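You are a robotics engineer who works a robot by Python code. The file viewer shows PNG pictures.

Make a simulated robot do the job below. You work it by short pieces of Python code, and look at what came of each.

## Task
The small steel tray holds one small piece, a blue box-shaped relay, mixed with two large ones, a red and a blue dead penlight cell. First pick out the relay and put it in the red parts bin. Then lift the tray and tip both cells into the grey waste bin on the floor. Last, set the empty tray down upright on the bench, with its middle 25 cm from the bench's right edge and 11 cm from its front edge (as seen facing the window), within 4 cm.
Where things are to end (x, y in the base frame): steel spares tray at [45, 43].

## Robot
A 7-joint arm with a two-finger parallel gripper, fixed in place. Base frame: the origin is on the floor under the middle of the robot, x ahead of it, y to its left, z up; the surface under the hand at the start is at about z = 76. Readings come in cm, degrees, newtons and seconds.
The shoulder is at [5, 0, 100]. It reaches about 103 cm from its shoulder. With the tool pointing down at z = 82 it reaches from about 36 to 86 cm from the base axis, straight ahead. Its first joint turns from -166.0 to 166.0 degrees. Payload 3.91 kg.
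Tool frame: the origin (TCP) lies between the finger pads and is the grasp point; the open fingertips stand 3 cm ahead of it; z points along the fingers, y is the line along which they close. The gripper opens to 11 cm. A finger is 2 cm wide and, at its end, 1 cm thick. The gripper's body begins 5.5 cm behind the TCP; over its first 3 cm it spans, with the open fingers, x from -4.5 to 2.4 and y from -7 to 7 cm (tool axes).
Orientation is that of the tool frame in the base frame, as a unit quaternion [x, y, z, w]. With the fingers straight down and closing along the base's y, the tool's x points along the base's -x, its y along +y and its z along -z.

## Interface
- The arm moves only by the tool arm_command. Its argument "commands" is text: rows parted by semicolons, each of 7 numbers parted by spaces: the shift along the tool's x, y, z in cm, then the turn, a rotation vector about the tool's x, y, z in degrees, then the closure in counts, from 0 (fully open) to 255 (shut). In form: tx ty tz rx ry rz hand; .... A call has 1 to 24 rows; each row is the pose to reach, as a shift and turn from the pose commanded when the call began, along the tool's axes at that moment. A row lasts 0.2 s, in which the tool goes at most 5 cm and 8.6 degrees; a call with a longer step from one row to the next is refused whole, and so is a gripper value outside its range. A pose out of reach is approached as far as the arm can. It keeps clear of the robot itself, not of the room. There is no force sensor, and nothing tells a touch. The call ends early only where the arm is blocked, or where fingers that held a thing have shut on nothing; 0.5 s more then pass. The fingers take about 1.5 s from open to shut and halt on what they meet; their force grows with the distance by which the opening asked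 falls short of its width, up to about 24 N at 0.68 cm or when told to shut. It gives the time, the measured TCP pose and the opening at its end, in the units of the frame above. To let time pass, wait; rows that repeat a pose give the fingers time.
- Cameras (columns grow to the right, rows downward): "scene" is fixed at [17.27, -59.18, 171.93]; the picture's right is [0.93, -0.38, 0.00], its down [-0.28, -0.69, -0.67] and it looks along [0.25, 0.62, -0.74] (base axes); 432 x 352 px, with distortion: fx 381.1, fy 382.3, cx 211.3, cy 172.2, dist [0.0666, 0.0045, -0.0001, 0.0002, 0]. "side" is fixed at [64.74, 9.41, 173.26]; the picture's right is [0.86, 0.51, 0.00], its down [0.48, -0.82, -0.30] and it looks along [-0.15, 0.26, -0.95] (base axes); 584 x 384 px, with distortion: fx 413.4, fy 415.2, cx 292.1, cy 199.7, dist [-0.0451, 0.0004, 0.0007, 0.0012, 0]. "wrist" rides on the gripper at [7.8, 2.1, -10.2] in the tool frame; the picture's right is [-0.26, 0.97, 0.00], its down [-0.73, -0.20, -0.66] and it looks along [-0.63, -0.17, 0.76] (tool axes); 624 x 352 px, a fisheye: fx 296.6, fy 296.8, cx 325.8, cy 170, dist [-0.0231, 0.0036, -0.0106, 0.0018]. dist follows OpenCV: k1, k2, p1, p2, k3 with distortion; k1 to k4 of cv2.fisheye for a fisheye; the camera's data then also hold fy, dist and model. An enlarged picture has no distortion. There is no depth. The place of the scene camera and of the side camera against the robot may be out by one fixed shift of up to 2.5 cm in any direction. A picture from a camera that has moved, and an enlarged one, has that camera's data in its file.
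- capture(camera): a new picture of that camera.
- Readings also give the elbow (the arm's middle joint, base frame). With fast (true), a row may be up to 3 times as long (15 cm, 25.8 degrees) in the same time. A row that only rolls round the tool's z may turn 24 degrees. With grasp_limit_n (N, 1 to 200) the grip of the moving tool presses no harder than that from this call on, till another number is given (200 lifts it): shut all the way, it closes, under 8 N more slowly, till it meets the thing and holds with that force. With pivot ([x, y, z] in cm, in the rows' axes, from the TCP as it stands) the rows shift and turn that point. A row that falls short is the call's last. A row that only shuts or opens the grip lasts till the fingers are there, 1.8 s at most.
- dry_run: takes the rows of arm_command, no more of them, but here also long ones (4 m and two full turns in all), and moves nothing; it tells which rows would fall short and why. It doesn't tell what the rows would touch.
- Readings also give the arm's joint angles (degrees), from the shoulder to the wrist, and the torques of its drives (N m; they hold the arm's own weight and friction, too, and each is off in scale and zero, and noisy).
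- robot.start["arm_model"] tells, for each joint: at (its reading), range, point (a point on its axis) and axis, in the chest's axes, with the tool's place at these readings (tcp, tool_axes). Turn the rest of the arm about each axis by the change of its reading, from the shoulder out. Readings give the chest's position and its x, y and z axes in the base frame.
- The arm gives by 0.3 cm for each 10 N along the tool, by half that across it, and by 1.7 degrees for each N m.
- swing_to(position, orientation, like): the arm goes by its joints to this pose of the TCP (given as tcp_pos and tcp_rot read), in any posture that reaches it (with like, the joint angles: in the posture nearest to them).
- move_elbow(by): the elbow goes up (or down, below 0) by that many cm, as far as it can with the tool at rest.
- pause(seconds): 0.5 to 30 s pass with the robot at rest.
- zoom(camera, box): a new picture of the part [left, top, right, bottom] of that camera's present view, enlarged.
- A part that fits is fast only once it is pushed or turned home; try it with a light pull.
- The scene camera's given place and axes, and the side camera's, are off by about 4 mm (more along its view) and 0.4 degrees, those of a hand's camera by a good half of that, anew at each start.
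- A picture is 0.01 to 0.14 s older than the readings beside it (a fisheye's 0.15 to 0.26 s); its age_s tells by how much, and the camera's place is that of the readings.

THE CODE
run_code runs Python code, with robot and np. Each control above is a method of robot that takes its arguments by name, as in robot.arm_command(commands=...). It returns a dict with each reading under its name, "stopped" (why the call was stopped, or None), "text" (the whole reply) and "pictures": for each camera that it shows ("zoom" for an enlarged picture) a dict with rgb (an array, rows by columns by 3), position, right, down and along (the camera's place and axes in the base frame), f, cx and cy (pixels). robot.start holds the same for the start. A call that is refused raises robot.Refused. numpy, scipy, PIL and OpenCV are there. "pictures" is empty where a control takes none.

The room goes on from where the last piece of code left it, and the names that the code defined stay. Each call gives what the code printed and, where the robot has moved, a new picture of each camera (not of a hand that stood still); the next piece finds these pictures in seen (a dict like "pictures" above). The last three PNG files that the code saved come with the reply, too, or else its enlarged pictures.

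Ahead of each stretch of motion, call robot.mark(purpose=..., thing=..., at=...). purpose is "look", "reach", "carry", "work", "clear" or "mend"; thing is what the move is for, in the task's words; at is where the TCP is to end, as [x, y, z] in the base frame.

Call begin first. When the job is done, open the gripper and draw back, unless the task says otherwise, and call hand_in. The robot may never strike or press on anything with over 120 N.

Request:
begin()

```text
The code runs in /workdir/runs/start0.
t: 0.0
tcp_pos: [36.68, 49.51, 110.46]
tcp_rot: [0.0, 1.0, -0.001, 0.0]
width: 10.98
joint angles: [-57.0, 21.5, 0.5, 83.6, -0.2, 75.0, 57.5]
joint torques: [-0.62, -21.57, 1.12, -13.21, -0.29, -0.13, 0.04]
elbow: [15.22, 16.21, 137.49]
chest position: [0.03, 0.06, 99.92]
chest axes: [[1.0, -0.0002, 0.0], [0.0002, 1.0, -0.0001], [0.0, 0.0001, 1.0]]
at 0 s; pictures: scene, wrist, side
```

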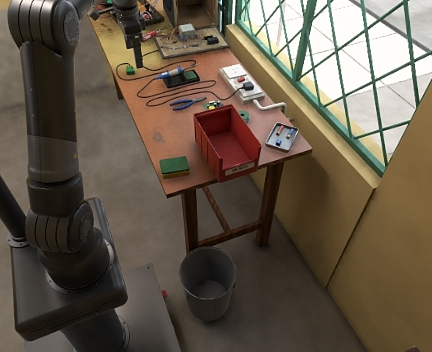

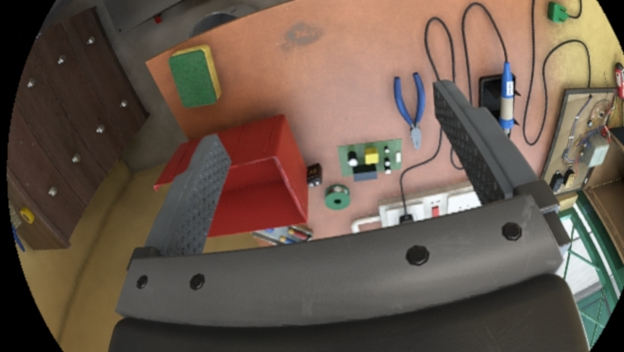

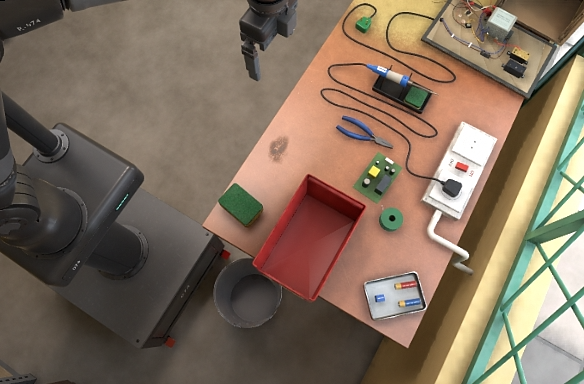

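```python
import json
print(robot.start.keys())
print(robot.start['arm_model'])
for k,v in robot.start['pictures'].items():
    print(k,{a:(b if a!='rgb' else b.shape) for a,b in v.items()})
z1=robot.zoom(camera='side',box=[350,255,440,335])
z2=robot.zoom(camera='scene',box=[250,105,320,165])
z3=robot.zoom(camera='side',box=[190,150,450,370])
print(z1['text']); print({a:(b if a!='rgb' else b.shape) for a,b in z1['pictures']['zoom'].items()})
```

```text
dict_keys(['stopped', 'text', 't', 'tcp_pos', 'tcp_rot', 'width', 'joint angles', 'joint torques', 'elbow', 'chest position', 'chest axes', 'pictures', 'arm_model'])
{'at': [-56.99, 21.47, 0.48, 83.55, -0.19, 74.97, 57.5], 'range': [[-164.0, 164.0], [-84.0, 118.0], [-147.0, 147.0], [2.0, 147.0], [-164.0, 164.0], [-115.0, 115.0], [-172.0, 172.0]], 'point': [[5.0, -0.01, -17.98], [5.0, -0.01, 0.02], [7.51, 3.86, 11.75], [15.35, 15.99, 37.66], [22.55, 27.27, 38.17], [36.68, 49.42, 31.13], [36.68, 49.43, 24.13]], 'axis': [[0.0, 0.0001, -1.0], [-0.8386, 0.5448, 0.0], [0.1993, 0.3068, 0.9307], [-0.8428, 0.5382, 0.0031], [0.5192, 0.8145, -0.259], [-0.8433, 0.5375, 0.0], [0.0002, 0.0002, -1.0]], 'slides': [False, False, False, False, False, False, False], 'tcp': [36.68, 49.43, 10.63], 'tool_axes': [[-1.0, 0.0002, -0.0002], [0.0002, 1.0, 0.0002], [0.0002, 0.0002, -1.0]]}
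scene {'position': array([ 17.27, -59.18, 171.93]), 'right': array([ 0.9258, -0.3781,  0.    ]), 'down': array([-0.2812, -0.6887, -0.6683]), 'along': array([ 0.2526,  0.6187, -0.7439]), 'f': 381.1, 'cx': 211.3, 'cy': 172.2, 'fy': 382.3, 'dist': array([ 0.0666,  0.0045, -0.0001,  0.0002,  0.    ]), 'model': 'radial', 'age_s': 0.034, 'rgb': (352, 432, 3)}
wrist {'position': array([ 28.94,  51.43, 120.72]), 'right': array([ 2.575e-01,  9.663e-01, -5.000e-04]), 'down': array([ 0.7303, -0.1943,  0.6549]), 'along': array([ 0.6328, -0.169 , -0.7557]), 'f': 296.6, 'cx': 325.8, 'cy': 170.0, 'fy': 296.8, 'dist': array([-0.0231,  0.0036, -0.0106,  0.0018]), 'model': 'fisheye', 'age_s': 0.189, 'rgb': (352, 624, 3)}
side {'position': array([ 64.74,   9.41, 173.26]), 'right': array([0.8626, 0.5059, 0.    ]), 'down': array([ 0.4828, -0.8231, -0.2988]), 'along': array([-0.1512,  0.2578, -0.9543]), 'f': 413.4, 'cx': 292.1, 'cy': 199.7, 'fy': 415.2, 'dist': array([-0.0451,  0.0004,  0.0007,  0.0012,  0.    ]), 'model': 'radial', 'age_s': 0.046, 'rgb': (384, 584, 3)}
4.77 times; it has an f, cx and cy of its own
{'position': array([ 64.74,   9.41, 173.26]), 'right': array([0.8626, 0.5059, 0.    ]), 'down': array([ 0.4828, -0.8231, -0.2988]), 'along': array([-0.1512,  0.2578, -0.9543]), 'f': 1970.1, 'cx': -201.8, 'cy': -262.8, 'age_s': 0.046, 'rgb': (385, 584, 3)}
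at 0 s; pictures: 002_zoom.png, 003_zoom.png, 004_zoom.png
```

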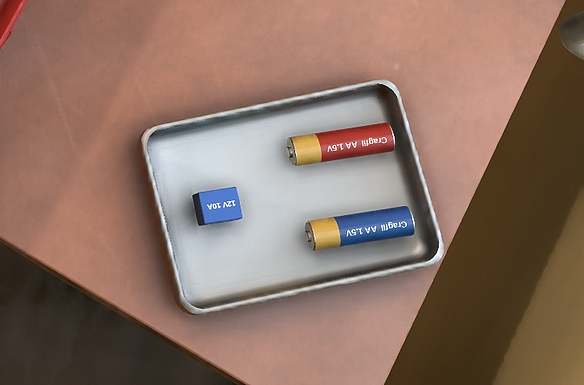

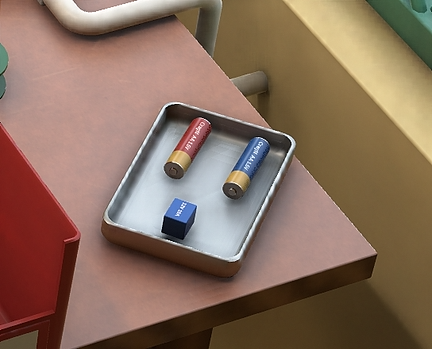

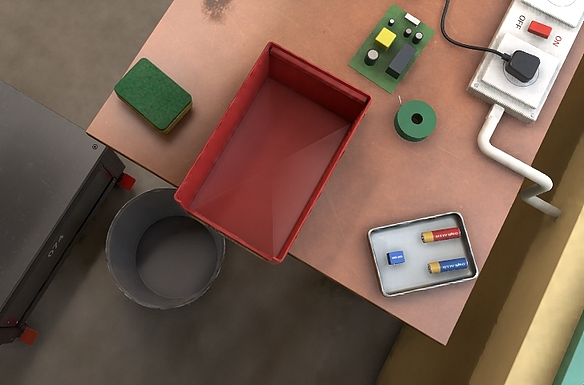

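```python
import cv2
from PIL import Image
from scipy.spatial.transform import Rotation as Rot
np.set_printoptions(precision=2,suppress=True)
def ray(p,u,v):
    fy=p.get('fy',p['f'])
    K=np.array([[p['f'],0,p['cx']],[0,fy,p['cy']],[0,0,1.]])
    pt=np.array([[[u,v]]],float)
    if p.get('model')=='fisheye': x,y=cv2.fisheye.undistortPoints(pt,K,np.array(p['dist'],float)).ravel()
    elif p.get('model')=='radial': x,y=cv2.undistortPoints(pt,K,np.array(p['dist'],float)).ravel()
    else: x,y=(u-p['cx'])/p['f'],(v-p['cy'])/fy
    d=x*np.array(p['right'])+y*np.array(p['down'])+np.array(p['along'])
    return np.array(p['position'],float),d/np.linalg.norm(d)
def onz(p,u,v,z):
    o,d=ray(p,u,v); return o+d*(z-o[2])/d[2]
def tri(*obs):
    A=np.zeros((3,3));b=np.zeros(3);rs=[]
    for p,u,v in obs:
        o,d=ray(p,u,v);M=np.eye(3)-np.outer(d,d);A+=M;b+=M@o;rs.append((o,M))
    X=np.linalg.solve(A,b)
    return X,[round(float(np.linalg.norm(M@(X-o))),2) for o,M in rs]
def proj(p,X):
    X=np.atleast_2d(np.array(X,float))-p['position']
    c=np.stack([X@p['right'],X@p['down'],X@p['along']],1)
    fy=p.get('fy',p['f'])
    K=np.array([[p['f'],0,p['cx']],[0,fy,p['cy']],[0,0,1.]])
    if p.get('model')=='fisheye': return cv2.fisheye.projectPoints(c[None],np.zeros(3),np.zeros(3),K,np.array(p['dist'],float))[0].reshape(-1,2)
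    return cv2.projectPoints(c,np.zeros(3),np.zeros(3),K,np.array(p.get('dist',np.zeros(5)),float))[0].reshape(-1,2)
S0=robot.start['pictures']
Z1=z1['pictures']['zoom'];Z2=z2['pictures']['zoom'];Z3=z3['pictures']['zoom']
print('relay top',tri((Z1,220,205),(Z2,181,211)))
print('red cell tip',tri((Z1,290,152),(Z2,173,171)))
print('blue cell tip',tri((Z1,308,236),(Z2,232,191)))
print('bench corner',tri((Z3,446,345),(Z2,377,254)))
print('tray corners')
for a,b in [((146,133),(106,218)),((391,83),(169,103)),((441,260),(294,139)),((188,311),(236,263))]:
    print(tri((Z1,*a),(Z2,*b)))
z4=robot.zoom(camera='scene',box=[145,95,275,205])
z5=robot.zoom(camera='scene',box=[160,230,270,330])
z6=robot.zoom(camera='side',box=[185,215,325,335])
```

```text
relay top (array([78.8 , 25.76, 75.38]), [0.1, 0.1])
red cell tip (array([80.7 , 29.95, 74.55]), [0.15, 0.15])
blue cell tip (array([83.2 , 26.76, 74.67]), [0.16, 0.16])
bench corner (array([89.63, 19.38, 73.4 ]), [0.19, 0.19])
tray corners
(array([74.14, 27.  , 75.36]), [0.08, 0.08])
(array([83.42, 35.44, 75.  ]), [0.2, 0.2])
(array([89.01, 28.91, 75.35]), [0.25, 0.25])
(array([79.75, 20.58, 75.21]), [0.07, 0.07])
at 0 s; pictures: 005_zoom.png, 006_zoom.png, 007_zoom.png
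```

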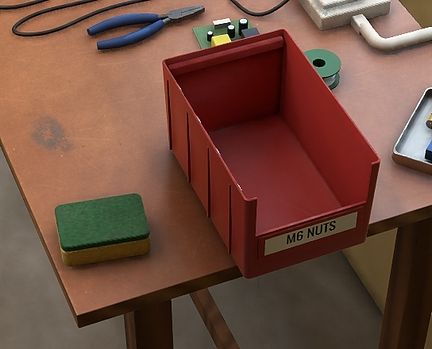

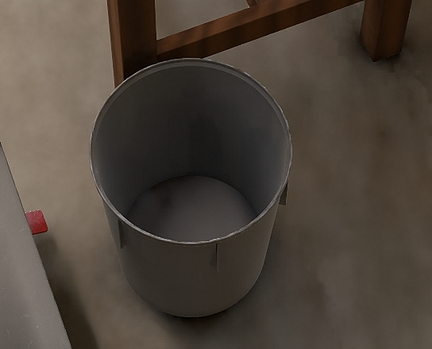

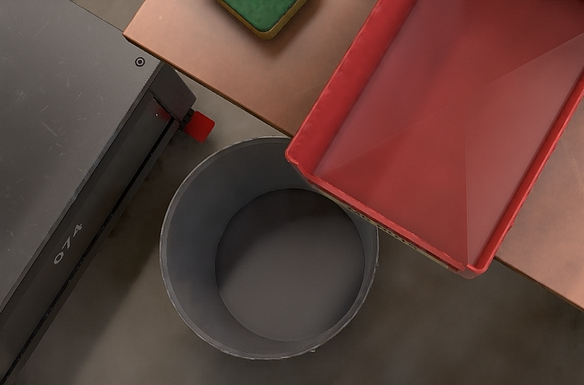

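```python
Z4=z4['pictures']['zoom'];Z5=z5['pictures']['zoom'];Z6=z6['pictures']['zoom']
w1=robot.zoom(camera='wrist',box=[130,20,330,200])['pictures']['zoom']
w2=robot.zoom(camera='wrist',box=[270,60,450,240])['pictures']['zoom']
s7=robot.zoom(camera='side',box=[320,100,480,240])['pictures']['zoom']
```

```text
at 0 s; pictures: 008_zoom.png, 009_zoom.png, 010_zoom.png
```

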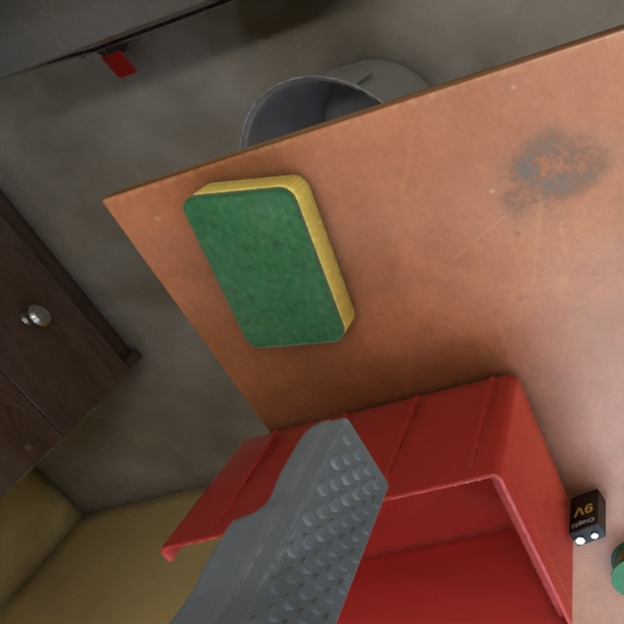

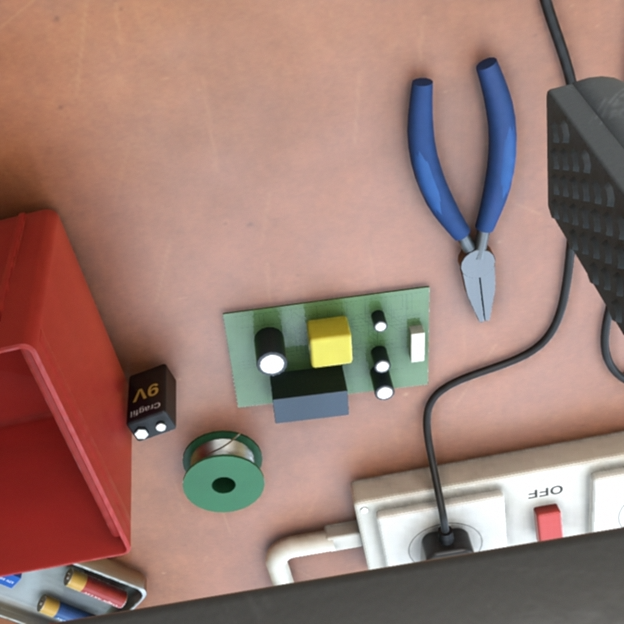

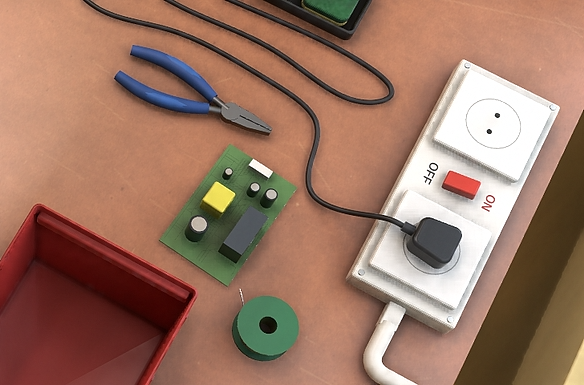

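```python
from scipy.optimize import least_squares
pts={
 'benchFR':[(Z6,123,34),(Z4,77,316),(w1,103,200)],
 'binBL':[(s7,37,205),(Z4,164,61),(w1,497,475)],
 'binBR':[(s7,197,291),(Z4,284,30),(w2,128,553)],
 'binFL':[(Z6,287,155),(Z4,247,199),(w1,163,552)],
 'spool':[(s7,268,325),(Z4,319,63),(w2,223,485)],
 'pliertip':[(s7,271,131),(Z4,204,9),(w2,484,321)],
 'plierh1':[(s7,116,76),(Z4,98,46),(w2,422,81)],
 'plierh2':[(s7,132,50),(Z4,88,32),(w2,487,63)],
 'cap':[(s7,198,224),(w2,271,363)],
 'yellow':[(s7,219,196),(w2,331,350)],
 'pcb1':[(s7,160,240),(w2,223,314)],
 'pcb2':[(s7,230,144),(w2,429,287)],
}
for k,v in pts.items():
    if len(v)==3: print(k,tri(*v[:2]), tri(v[0],v[2]))
def shifted(p,s):
    q=dict(p);q['position']=np.array(p['position'])+s;return q
def iswrist(p): return not any(np.allclose(p['position'],S0[c]['position']) for c in('scene','side'))
def res(s,P=pts):
    r=[]
    for k,v in P.items():
        ob=[((p if iswrist(p) else shifted(p,s)),u,w) for p,u,w in v]
        X,_=tri(*ob)
        for p,u,w in ob:
            o,d=ray(p,u,w); r+=list((X-o)-d*((X-o)@d))
    return np.array(r)
sol=least_squares(res,np.zeros(3));SH=sol.x;print(SH,np.abs(sol.fun).max(), np.sqrt(np.diag(np.linalg.inv(sol.jac.T@sol.jac)))*0.15)
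for k,v in pts.items():
    print(k,tri(*[((p if iswrist(p) else shifted(p,SH)),u,w) for p,u,w in v]))
g1=robot.zoom(camera='side',box=[215,0,325,95])['pictures']['zoom']
g2=robot.zoom(camera='scene',box=[95,0,185,80])['pictures']['zoom']
```

```text
benchFR (array([33.17, 19.13, 73.64]), [0.13, 0.13]) (array([33.97, 18.65, 77.67]), [0.39, 0.39])
binBL (array([50.98, 39.91, 85.96]), [0.09, 0.09]) (array([51.32, 38.6 , 89.4 ]), [0.21, 0.21])
binBR (array([65.7 , 40.2 , 85.61]), [0.01, 0.01]) (array([65.58, 38.62, 89.65]), [0.16, 0.16])
binFL (array([51.03, 16.6 , 86.37]), [0.03, 0.03]) (array([51.35, 16.17, 89.97]), [0.27, 0.27])
spool (array([72.69, 44.14, 75.59]), [0.08, 0.08]) (array([72.33, 42.5 , 79.63]), [0.18, 0.18])
pliertip (array([64.62, 62.45, 73.29]), [0.03, 0.03]) (array([64.56, 59.92, 77.83]), [0.13, 0.13])
plierh1 (array([49.02, 59.72, 73.9 ]), [0.06, 0.06]) (array([49.45, 57.9 , 77.3 ]), [0.14, 0.14])
plierh2 (array([48.89, 63.26, 73.54]), [0.02, 0.02]) (array([49.42, 61.06, 77.21]), [0.2, 0.2])
[ 0.82 -2.03  2.73] 0.20044924624472316 [0.13 0.09 0.18]
benchFR (array([33.91, 17.19, 76.17]), [0.1, 0.2, 0.12])
binBL (array([51.81, 38.03, 88.51]), [0.12, 0.12, 0.06])
binBR (array([66.52, 38.07, 88.57]), [0.02, 0.13, 0.12])
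binFL (array([51.89, 14.68, 88.93]), [0.11, 0.06, 0.08])
spool (array([73.5 , 42.09, 78.36]), [0.08, 0.08, 0.01])
pliertip (array([65.42, 60.08, 76.47]), [0.11, 0.18, 0.14])
plierh1 (array([49.82, 57.87, 76.43]), [0.07, 0.12, 0.07])
plierh2 (array([49.7 , 61.11, 76.39]), [0.07, 0.04, 0.05])
cap (array([63.77, 47.33, 78.59]), [0.01, 0.01])
yellow (array([64.15, 50.94, 78.08]), [0.05, 0.05])
pcb1 (array([61.37, 45.09, 76.12]), [0.05, 0.05])
pcb2 (array([62.61, 57.19, 76.03]), [0.03, 0.03])
at 0 s; pictures: 011_zoom.png, 012_zoom.png
```

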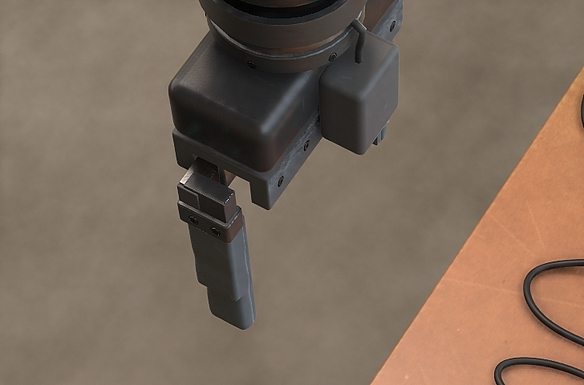

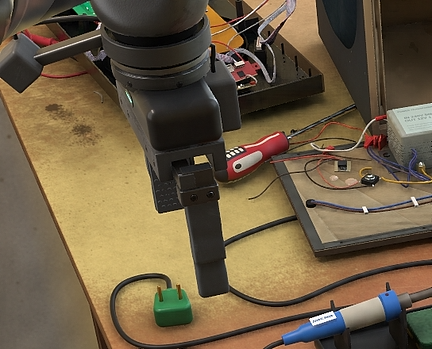

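```python
print('tip outer edge',tri((g1,227,322),(g2,214,295)),'expected',[36.68,49.51-6.5,107.46])
def T(*obs): return tri(*[((p if iswrist(p) else shifted(p,SH)),u,w) for p,u,w in obs])
print('relay top',T((Z1,220,205),(Z2,181,211)))
print('bench corner',T((Z3,446,345),(Z2,377,254)))
# waste bin rim circle fit
rim5=[(91,148),(100,110),(125,80),(160,62),(190,58),(230,66),(265,90),(285,120),(292,155),(283,192),(255,221),(215,241),(180,243),(140,231),(110,205),(96,178)]
rim6=[(160,250),(166,212),(185,179),(215,153),(250,139),(280,137),(378,250),(370,290),(345,328),(310,351),(270,359),(225,351),(190,326),(167,288)]
def rr(x):
    r=[]
    for p,L in((Z5,rim5),(Z6,rim6)):
        for u,v in L:
            X=onz(shifted(p,SH),u,v,x[2]); r.append(np.hypot(*(X[:2]-x[:2]))-x[3])
    return r
s=least_squares(rr,[40,10,30,12]);print('waste',s.x,np.abs(s.fun).max())
print('binFR',T((Z6,476,273),(Z4,378,163)))
print('red cell tip',T((Z1,290,152),(Z2,173,171),(w2,68,577)))
print('blue cell tip',T((Z1,308,236),(Z2,232,191),(w2,41,605)))
t1=robot.zoom(camera='side',box=[358,266,432,324])['pictures']['zoom']
t2=robot.zoom(camera='scene',box=[260,116,304,156])['pictures']['zoom']
def big(p,name,k=2):
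    im=Image.fromarray(p['rgb']);im.resize((im.width*k,im.height*k),Image.LANCZOS).save(name)
big(t1,'t1.png');big(t2,'t2.png')
```

```text
tip outer edge (array([ 35.67,  44.52, 105.39]), [0.14, 0.14]) expected [36.68, 43.01, 107.46]
relay top (array([79.62, 23.74, 78.11]), [0.1, 0.1])
bench corner (array([90.45, 17.35, 76.13]), [0.19, 0.19])
waste [45.69 10.26 27.18 11.99] 0.266730291144885
binFR (array([66.23, 14.36, 88.89]), [0.06, 0.06])
red cell tip (array([81.59, 28.01, 77.18]), [0.17, 0.15, 0.07])
blue cell tip (array([84.11, 24.83, 77.33]), [0.19, 0.17, 0.14])
at 0 s; pictures: t1.png, t2.png
```

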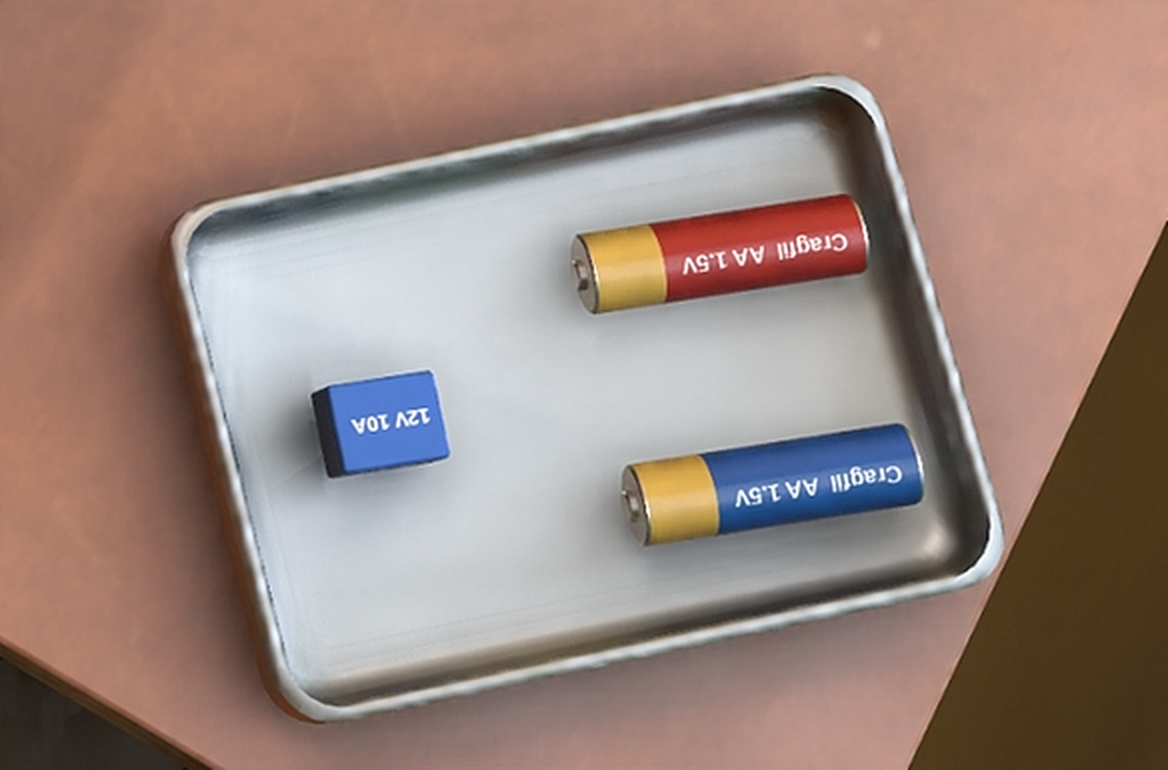

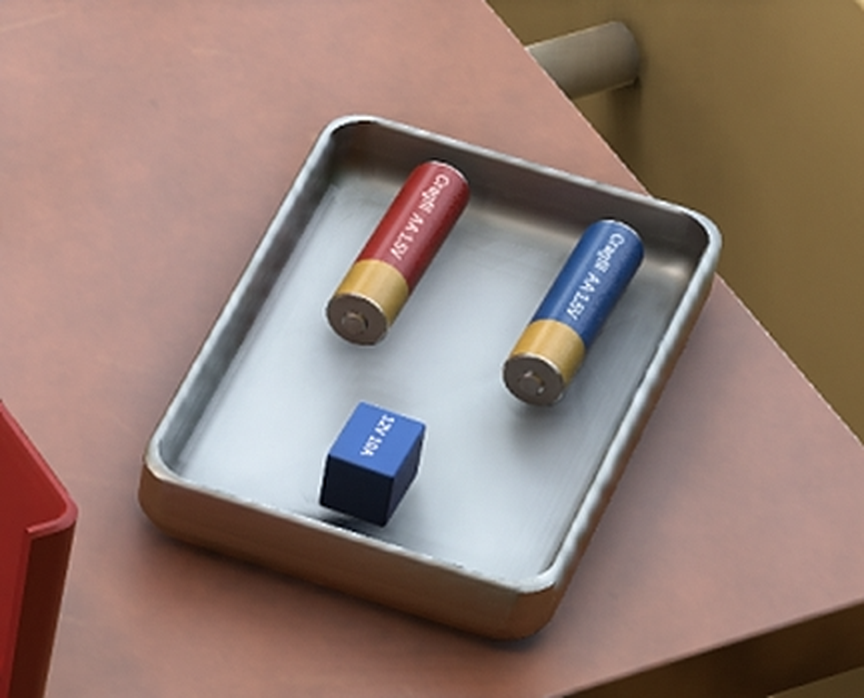

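```python
def h(u,v,k=2): return ((u+.5)/k-.5,(v+.5)/k-.5)
rc=[((328,385),(329,454)),((432,370),(362,402)),((449,459),(426,422)),((343,475),(394,476))]
RP=np.array([T((t1,*h(*a)),(t2,*h(*b)))[0] for a,b in rc]);print(RP,RP.mean(0))
for i in range(4):
    d=RP[(i+1)%4]-RP[i];print(np.linalg.norm(d),np.degrees(np.arctan2(d[1],d[0])))
rimA=[(230,201),(400,165),(600,124),(790,83),(888,150),(935,320),(988,505),(940,588),(750,630),(560,668),(360,712),(272,640),(230,460),(183,270)]
rimB=[(380,123),(520,160),(670,203),(705,270),(640,410),(565,560),(500,583),(340,533),(185,484),(160,435),(240,288),(322,145)]
def sdf(X,x):
    c,s=np.cos(np.radians(x[3])),np.sin(np.radians(x[3]));d=X[:2]-x[:2]
    q=np.abs([c*d[0]+s*d[1],-s*d[0]+c*d[1]])-np.array([x[4],x[5]])/2+1
    return np.linalg.norm(np.maximum(q,0))+min(q.max(),0)-1
def rt(x): return [sdf(onz(shifted(p,SH),*h(u,v),x[2]),x) for p,L in((t1,rimA),(t2,rimB)) for u,v in L]
s=least_squares(rt,[82,26,78,42,13,9]);TR=s.x;print('tray',TR,np.abs(s.fun).max())
a=robot.zoom(camera='scene',box=[200,0,432,220])['pictures']['zoom']
b=robot.zoom(camera='side',box=[370,130,584,384])['pictures']['zoom']
big(a,'a.png');big(b,'b.png')
```

```text
[[78.43 23.75 78.17]
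 [79.88 24.92 78.11]
 [80.76 23.7  78.28]
 [79.3  22.5  78.32]] [79.59 23.72 78.22]
1.8759816589267695 38.925101240738975
1.5127407416957506 -54.293941711448795
1.8946028404334425 -140.58310191794013
1.5278275426659802 125.02214987122042
tray [82.39 25.96 78.   42.04 12.81  8.88] 0.20041012311523598
at 0 s; pictures: a.png, b.png
```

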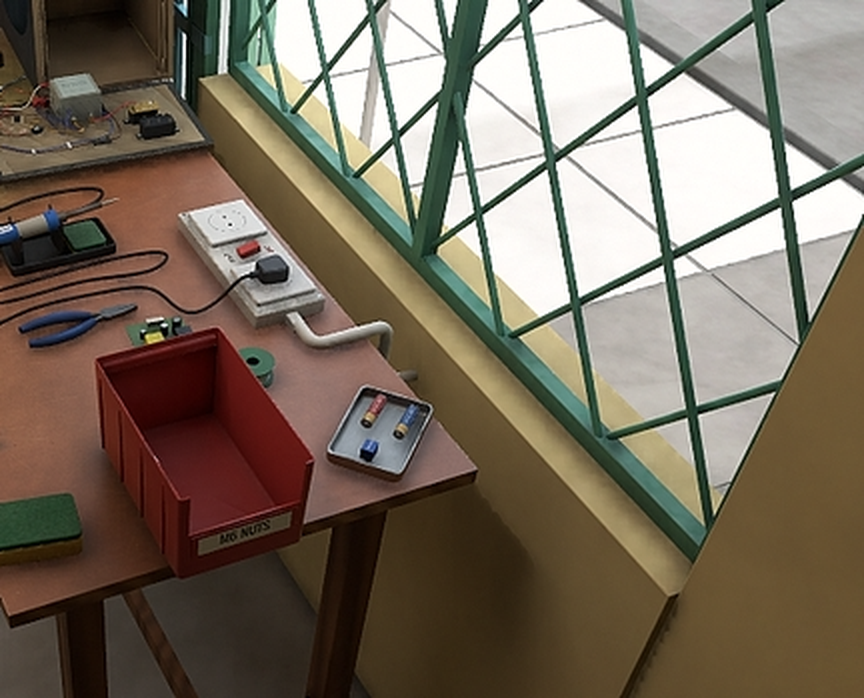

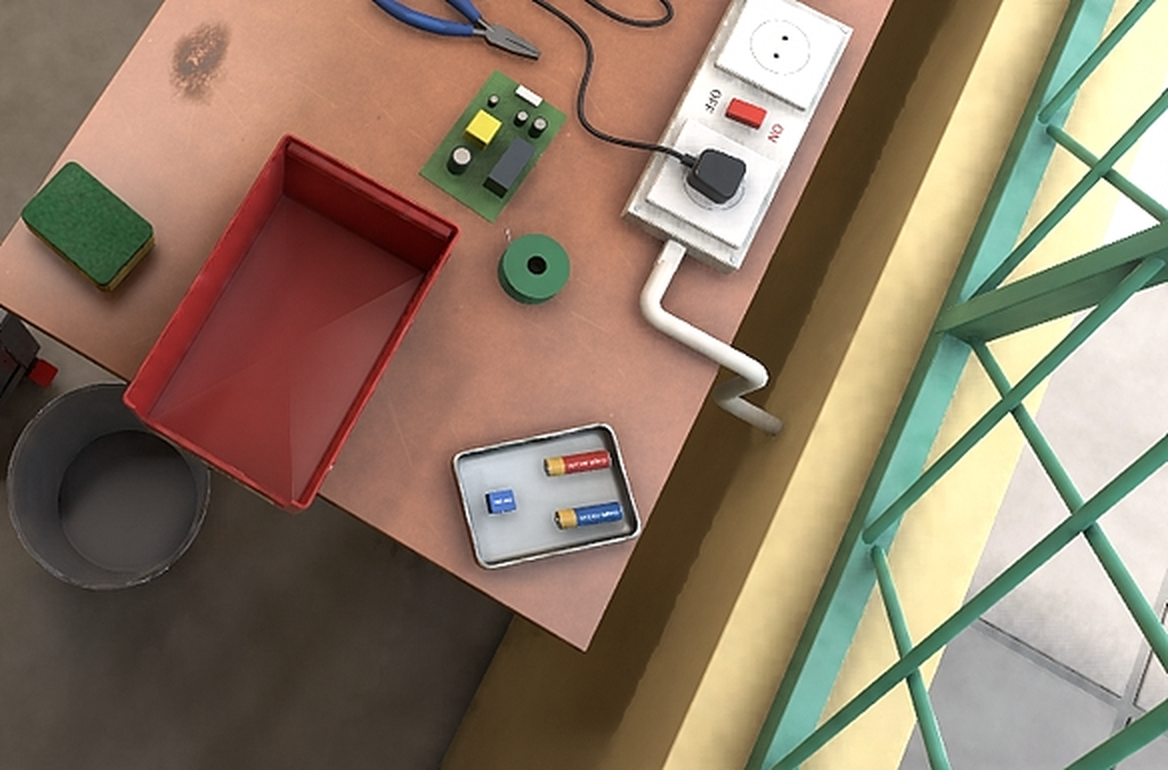

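```python
from scipy.spatial.transform import Slerp
from scipy.interpolate import BSpline
R0=Rot.from_quat([0,1,0,0])
def Rz(a): return Rot.from_euler('z',a,degrees=True)
def Ry(a): return Rot.from_euler('y',a,degrees=True)
def ori(yaw,lean=0): return Rz(yaw)*Ry(-lean)*R0
def cnt(w): return int(round(np.clip(255*(1-w/11.),0,255)))
CMD=[np.array(robot.start['tcp_pos'],float),Rot.from_quat(robot.start['tcp_rot'])]
def rows(poses,base=None):
    p0,r0=base or CMD; out=[]
    for p,r,g in poses:
        t=r0.inv().apply(np.array(p)-p0); v=(r0.inv()*r).as_rotvec(degrees=True)
        out.append(' '.join('%.3f'%x for x in [*t,*v])+' %d'%g)
    return '; '.join(out)
def spl(P):
    P=np.array(P,float);n=len(P);k=min(3,n-1)
    return BSpline(np.r_[[0]*k,np.linspace(0,1,n-k+1),[1]*k],P,k)
def sample(f,v=4.2,w=7.5,ramp=3,nmin=3):
    # f(u)->(pos,rot,grip); even pace with eased ends
    us=np.linspace(0,1,401);Q=[f(u) for u in us]
    c=np.r_[0,np.cumsum([max(np.linalg.norm(b[0]-a[0])/v,np.degrees((a[1].inv()*b[1]).magnitude())/w,1e-9) for a,b in zip(Q,Q[1:])])]
    n=nmin
    while True:
        sp=np.minimum(1,np.minimum(np.arange(n)+.6,np.arange(n)[::-1]+.6)/ramp)
        if sp.sum()>=c[-1]: break
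        n+=1
    return [f(float(np.interp(s,c,us))) for s in np.cumsum(sp)/sp.sum()*c[-1]]
def ss(u,a=0,b=1):
    x=np.clip((u-a)/(b-a),0,1);return x*x*(3-2*x)
def go(poses,**kw):
    global LAST
    assert len(poses)<=24,len(poses)
    r=robot.arm_command(commands=rows(poses),**kw);LAST=r
    CMD[0],CMD[1]=np.array(poses[-1][0],float),poses[-1][1]
    print(r['text']);print('stopped',r['stopped'],'err',np.array(r['tcp_pos'])-CMD[0],(Rot.from_quat(r['tcp_rot'])*CMD[1].inv()).as_rotvec(degrees=True))
    return r
c1=spl([CMD[0],[62,35,106],[79.6,23.8,100],[79.6,23.8,86]])
P1=sample(lambda u:(c1(u),ori(38*ss(u,0,.85)),int(cnt(4.4)*ss(u,0,.7))))
print(len(P1));print(np.array([p[0] for p in P1]))
d=robot.dry_run(commands=rows(P1+[([79.6,23.8,79.6],ori(38),150)]));print(d)
```

```text
17
[[ 37.4   49.1  110.33]
 [ 39.32  48.   109.98]
 [ 42.42  46.2  109.39]
 [ 45.99  44.12 108.66]
 [ 49.55  42.04 107.86]
 [ 53.08  39.96 106.99]
 [ 56.59  37.87 106.01]
 [ 60.07  35.79 104.91]
 [ 63.49  33.73 103.66]
 [ 66.86  31.69 102.19]
 [ 70.11  29.7  100.45]
 [ 73.19  27.8   98.33]
 [ 75.96  26.08  95.7 ]
 [ 78.16  24.71  92.41]
 [ 79.3   23.99  89.05]
 [ 79.58  23.81  86.84]
 [ 79.6   23.8   86.  ]]
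{'stopped': None, 'text': 'every row is in reach', 'every row is in reach': '', 'pictures': {}}
at 0 s; pictures: scene, wrist, side
```

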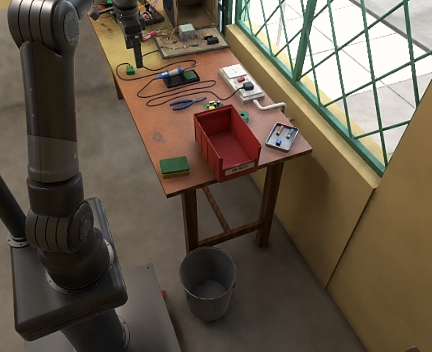

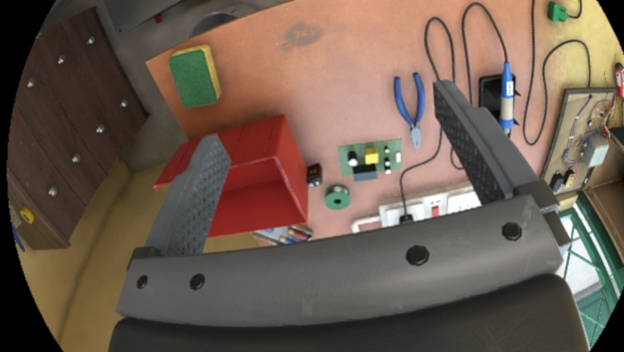

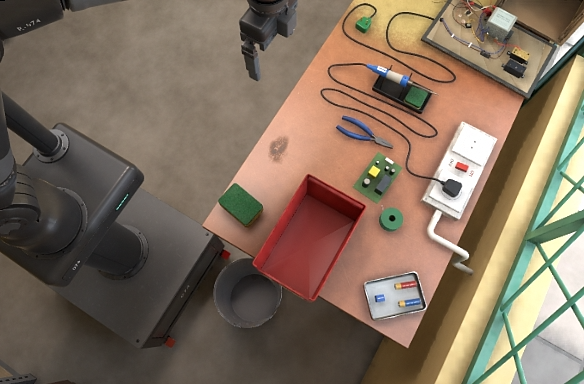

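```python
robot.mark(purpose='reach',thing='blue relay',at=[79.6,23.8,79.7])
r=go(P1)
wa=robot.zoom(camera='wrist',box=[220,40,440,240])['pictures']['zoom']
sa=robot.zoom(camera='scene',box=[235,60,325,160])['pictures']['zoom']
da=robot.zoom(camera='side',box=[325,240,465,350])['pictures']['zoom']
big(wa,'a.png');big(sa,'b.png');big(da,'c.png')
```

```text
t: 4.0
tcp_pos: [79.6, 23.64, 86.12]
tcp_rot: [-0.324, 0.946, 0.002, -0.001]
width: 4.28
joint angles: [-16.6, 62.7, 2.6, 46.0, -2.3, 71.4, -19.2]
joint torques: [0.1, -34.22, 1.13, -12.18, -0.18, -0.19, -0.14]
elbow: [42.52, 11.2, 115.74]
joints allow a turn about the tool's z of: [210.0, -160.0]
chest position: [0.04, 0.06, 99.92]
chest axes: [[1.0, -0.0002, -0.0001], [0.0002, 1.0, -0.0001], [0.0001, 0.0001, 1.0]]
stopped None err [ 0.   -0.16  0.12] [ 0.18  0.18 -0.19]
at 4 s; pictures: scene, wrist, side, a.png, b.png, c.png
```

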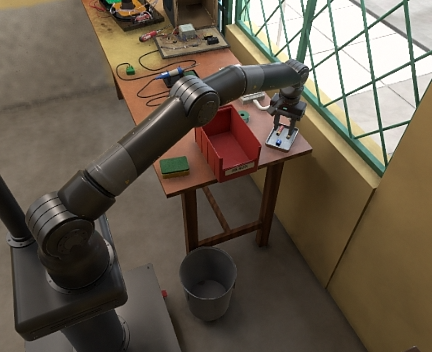

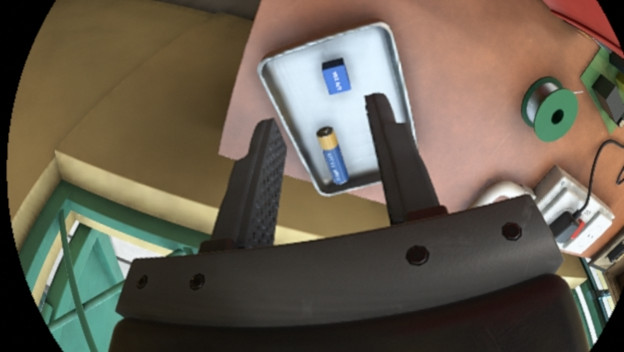

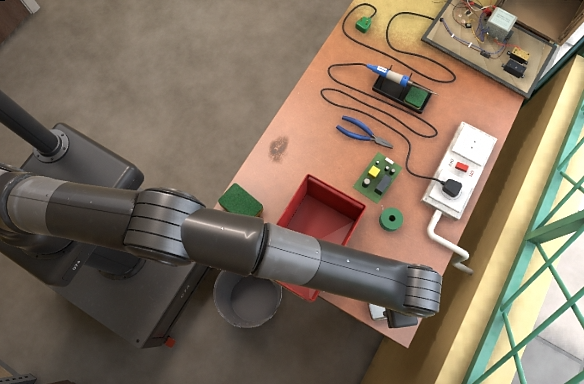

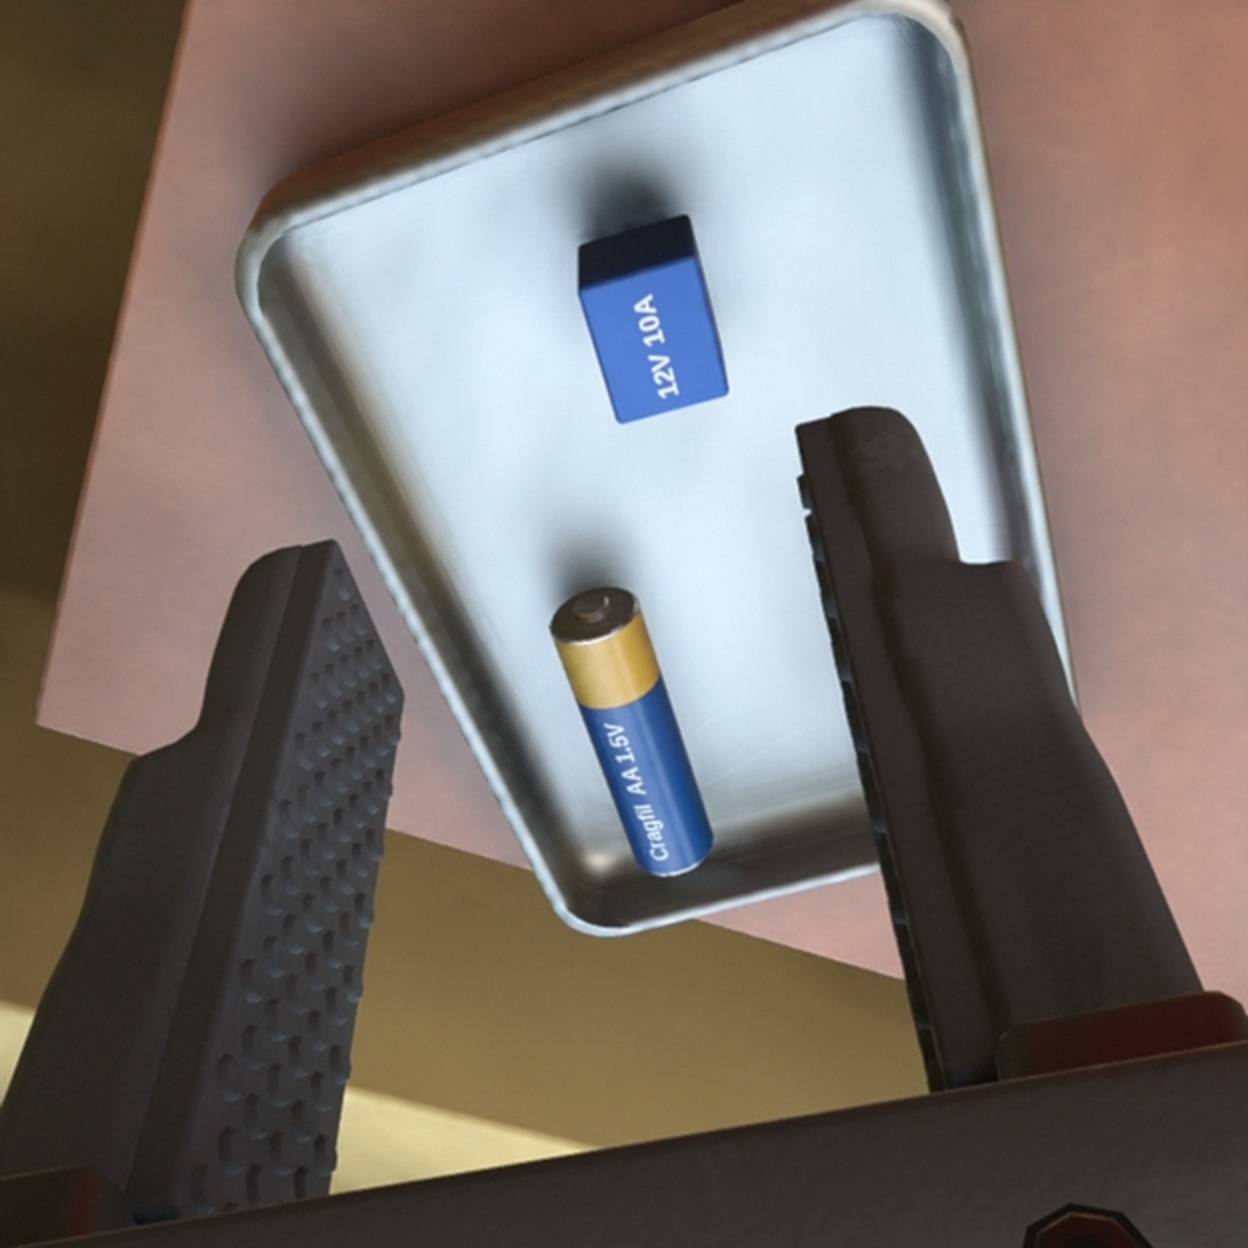

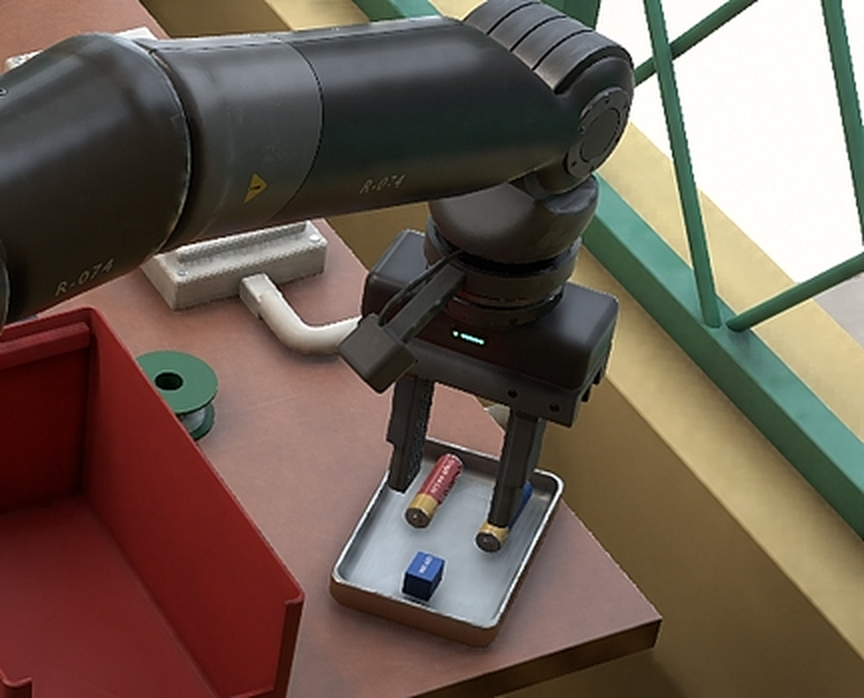

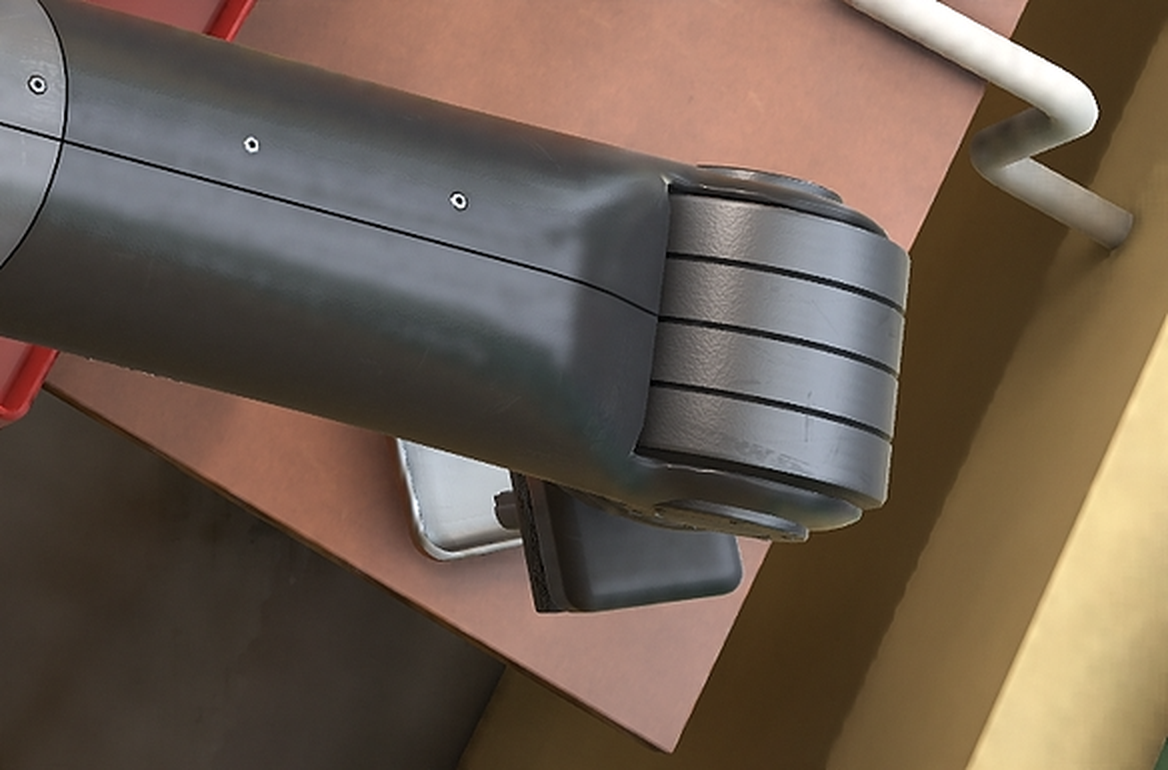

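```python
wc=[(696,256),(729,394),(619,424),(581,290)]
P2={f'r{i}':[(t1,*h(*rc[i][0])),(t2,*h(*rc[i][1])),(wa,*h(*wc[i]))] for i in range(4)}
P2['corner']=[(da,*h(673,752)),(sa,*h(661,620)),(wa,*h(35,723))]
P2['cell']=[(t1,*h(628,505)),(t2,*h(530,383)),(wa,*h(590,606))]
s=least_squares(lambda s:res(s,P2),SH);print(s.x,np.abs(s.fun).max());SH2=s.x
for k,v in P2.items(): print(k,tri(*[((p if iswrist(p) else shifted(p,SH2)),u,w) for p,u,w in v]))
for z in (77.6,77.9,78.2):
    Q=np.array([onz(wa,*h(*c),z) for c in wc]);print(z,Q.mean(0),[(round(np.linalg.norm(Q[(i+1)%4]-Q[i]),2),round(np.degrees(np.arctan2(*(Q[(i+1)%4]-Q[i])[1::-1])),1)) for i in range(4)])
Rm=Rot.from_quat(r['tcp_rot']);pm=np.array(r['tcp_pos'])
for q in ([.7,-2.14,3],[-.7,-2.14,3],[.7,2.14,3],[1,-2.14,3],[-1,-2.14,3],[1,2.14,3]): print(q,proj(wa,pm+Rm.apply(q))*2)
print('tips in scene',proj(shifted(sa,SH2),pm+Rm.apply([[1,2.14,3],[1,-2.14,3],[1,-3.14,3],[2.4,-6,-5.5],[2.4,-5.5,-5.5],[7.8,2.1,-10.2]]))*2)
```

```text
[ 0.23 -1.55  3.31] 0.1912683049220334
r0 (array([77.83, 24.21, 78.76]), [0.08, 0.09, 0.01])
r1 (array([79.28, 25.38, 78.7 ]), [0.1, 0.11, 0.02])
r2 (array([80.16, 24.19, 78.84]), [0.16, 0.14, 0.02])
r3 (array([78.72, 23.03, 78.84]), [0.15, 0.11, 0.06])
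corner (array([89.8 , 17.79, 76.74]), [0.21, 0.23, 0.02])
cell (array([83.38, 25.18, 77.97]), [0.14, 0.15, 0.04])
77.6 [79.45 24.46 77.6 ] [(np.float64(1.94), np.float64(38.6)), (np.float64(1.55), np.float64(-50.8)), (np.float64(1.94), np.float64(-142.0)), (np.float64(1.53), np.float64(129.5))]
77.9 [79.34 24.4  77.9 ] [(np.float64(1.91), np.float64(38.6)), (np.float64(1.52), np.float64(-50.8)), (np.float64(1.9), np.float64(-142.0)), (np.float64(1.5), np.float64(129.5))]
78.2 [79.22 24.33 78.2 ] [(np.float64(1.88), np.float64(38.6)), (np.float64(1.5), np.float64(-50.8)), (np.float64(1.87), np.float64(-142.0)), (np.float64(1.48), np.float64(129.5))]
[0.7, -2.14, 3] [[376.51 539.97]]
[-0.7, -2.14, 3] [[422.12 648.67]]
[0.7, 2.14, 3] [[789.47 441.46]]
[1, -2.14, 3] [[366.03 515.  ]]
[-1, -2.14, 3] [[431.24 670.41]]
[1, 2.14, 3] [[783.98 413.88]]
tips in scene [[407.49 505.08]
 [486.03 534.06]
 [504.61 540.92]
 [578.47 446.98]
 [568.48 443.45]
 [386.41 377.18]]
at 4 s; pictures: none, as the robot has not moved
```

```python
def camid(p):
    for i,c in enumerate(('scene','side')):
        if np.allclose(p['position'],S0[c]['position']): return i
    return 2
def corr(p,x):
    i=camid(p);e=x[3+6*i:9+6*i];q=dict(p)
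    A=np.stack([p['right'],p['down'],p['along']],1)
    q['position']=np.array(p['position'])+A@e[:3]+(x[:3] if i<2 else 0)
    B=A@Rot.from_rotvec(e[3:],degrees=True).as_matrix()
    q['right'],q['down'],q['along']=B.T
    return q
ps,Rs=np.array(robot.start['tcp_pos']),Rot.from_quat(robot.start['tcp_rot'])
# (picture,u,v,tcp,rot,sx,sy,width,outer)
known=[(w1,347,419,ps,Rs,1,-1,10.98,0),(w1,388,484,ps,Rs,-1,-1,10.98,0),(w2,548,91,ps,Rs,1,1,10.98,0),(w2,549,212,ps,Rs,-1,1,10.98,0),
 (wa,*h(335,540),pm,Rm,1,-1,4.28,0),(wa,*h(404,695),pm,Rm,-1,-1,4.28,0),(wa,*h(796,427),pm,Rm,1,1,4.28,0),
 (g1,227,322,ps,Rs,0,-1,10.98,.8),(g2,214,295,ps,Rs,0,-1,10.98,.8),(sa,*h(403,492),pm,Rm,1,1,4.28,0),(sa,*h(486,521),pm,Rm,1,-1,4.28,0)]
ALL={**pts,**P2,'redtip':[(Z1,290,152),(Z2,173,171),(w2,68,577)]}
ALL['cell']=ALL['cell']+[(w2,41,605)]
def ang(p,u,v,X):
    o,d=ray(p,u,v);e=X-o;L=e@d;return (e-d*L)/(0.02+0.0008*L)
def full(x):
    r=[x[:3]/2.0]
    for i in range(3):
        k=1 if i<2 else .6
        r.append(x[3+6*i:9+6*i]/(k*np.array([.3,.3,.6,.3,.3,.3])))
    r.append([(x[21]-1)/.08,(x[22]-.08)/.1,(x[23]-3)/.08])
    for p,u,v,t,R,sx,sy,w,out in known:
        r.append(ang(corr(p,x),u,v,t+R.apply([sx*x[21],sy*(w/2+x[22]+out),x[23]])))
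    for k,v in ALL.items():
        ob=[(corr(p,x),u,w) for p,u,w in v];X,_=tri(*ob)
        for o in ob: r.append(ang(*o,X))
    return np.concatenate(r)
s=least_squares(full,np.r_[SH,np.zeros(18),1,.08,3]);XC=s.x;print(XC[:3],XC[3:21].reshape(3,6),XC[21:],np.abs(s.fun).max(),np.std(s.fun))
def T(*obs): return tri(*[(corr(p,XC),u,w) for p,u,w in obs])
for k,v in ALL.items(): print(k,T(*v))
print('relay',np.mean([T(*ALL[f'r{i}'])[0] for i in range(4)],0))
```

```text
[ 0.83 -0.63  1.33] [[-0.05 -0.04 -0.53  0.08  0.08  0.1 ]
 [ 0.09  0.05  0.33 -0.14 -0.29 -0.08]
 [ 0.11 -0.29  0.84  0.14  0.23  0.16]] [0.96 0.07 2.94] 2.322112004375496 0.5930681703638534
benchFR (array([34.05, 18.  , 75.81]), [0.04, 0.04, 0.0])
binBL (array([51.73, 38.53, 88.21]), [0.04, 0.08, 0.04])
binBR (array([66.25, 38.56, 88.25]), [0.08, 0.08, 0.06])
binFL (array([51.83, 15.57, 88.42]), [0.03, 0.02, 0.02])
spool (array([73.12, 42.52, 78.17]), [0.02, 0.04, 0.06])
pliertip (array([65.1 , 60.16, 76.46]), [0.06, 0.11, 0.1])
plierh1 (array([49.74, 57.98, 76.43]), [0.09, 0.08, 0.07])
plierh2 (array([49.62, 61.16, 76.41]), [0.1, 0.11, 0.02])
cap (array([63.49, 47.66, 78.43]), [0.02, 0.02])
yellow (array([63.87, 51.2 , 77.94]), [0.05, 0.05])
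pcb1 (array([61.14, 45.47, 75.97]), [0.05, 0.05])
pcb2 (array([62.34, 57.34, 75.94]), [0.0, 0.0])
r0 (array([78.1 , 24.53, 77.76]), [0.03, 0.04, 0.01])
r1 (array([79.54, 25.69, 77.73]), [0.02, 0.03, 0.01])
r2 (array([80.42, 24.51, 77.85]), [0.03, 0.01, 0.03])
r3 (array([78.99, 23.35, 77.84]), [0.04, 0.03, 0.05])
corner (array([89.97, 18.13, 75.8 ]), [0.05, 0.09, 0.08])
cell (array([83.64, 25.52, 76.98]), [0.05, 0.02, 0.05, 0.09])
redtip (array([81.17, 28.67, 76.87]), [0.03, 0.03, 0.02])
relay [79.26 24.52 77.8 ]
at 4 s; pictures: none, as the robot has not moved
```

```python
G=np.array([79.28,24.58,79.55])
robot.mark(purpose='reach',thing='blue relay',at=list(G))
c=spl([CMD[0],[G[0],G[1],83],G])
P=sample(lambda u:(c(u),ori(38+.7*u),cnt(4.4)),v=2.2,ramp=2)
P+=[(G,ori(38.7),255)]
r=go(P,grasp_limit_n=14)
wb=robot.zoom(camera='wrist',box=[220,40,440,240])['pictures']['zoom']
sb=robot.zoom(camera='scene',box=[250,95,320,160])['pictures']['zoom']
```

```text
t: 7.1
tcp_pos: [79.35, 24.6, 79.57]
tcp_rot: [-0.332, 0.943, 0.002, -0.001]
width: 1.42
joint angles: [-17.2, 67.0, 2.8, 46.9, -2.6, 66.2, -19.4]
joint torques: [-0.42, -33.31, 0.46, -12.05, -0.23, -0.04, -0.09]
elbow: [43.25, 12.06, 112.71]
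joints allow a turn about the tool's z of: [210.0, -170.0]
chest position: [0.04, 0.06, 99.92]
chest axes: [[1.0, -0.0002, -0.0001], [0.0002, 1.0, -0.0001], [0.0001, 0.0001, 1.0]]
stopped None err [0.07 0.02 0.02] [0.18 0.18 0.09]
at 7 s; pictures: scene, wrist, side, 025_zoom.png, 026_zoom.png
```

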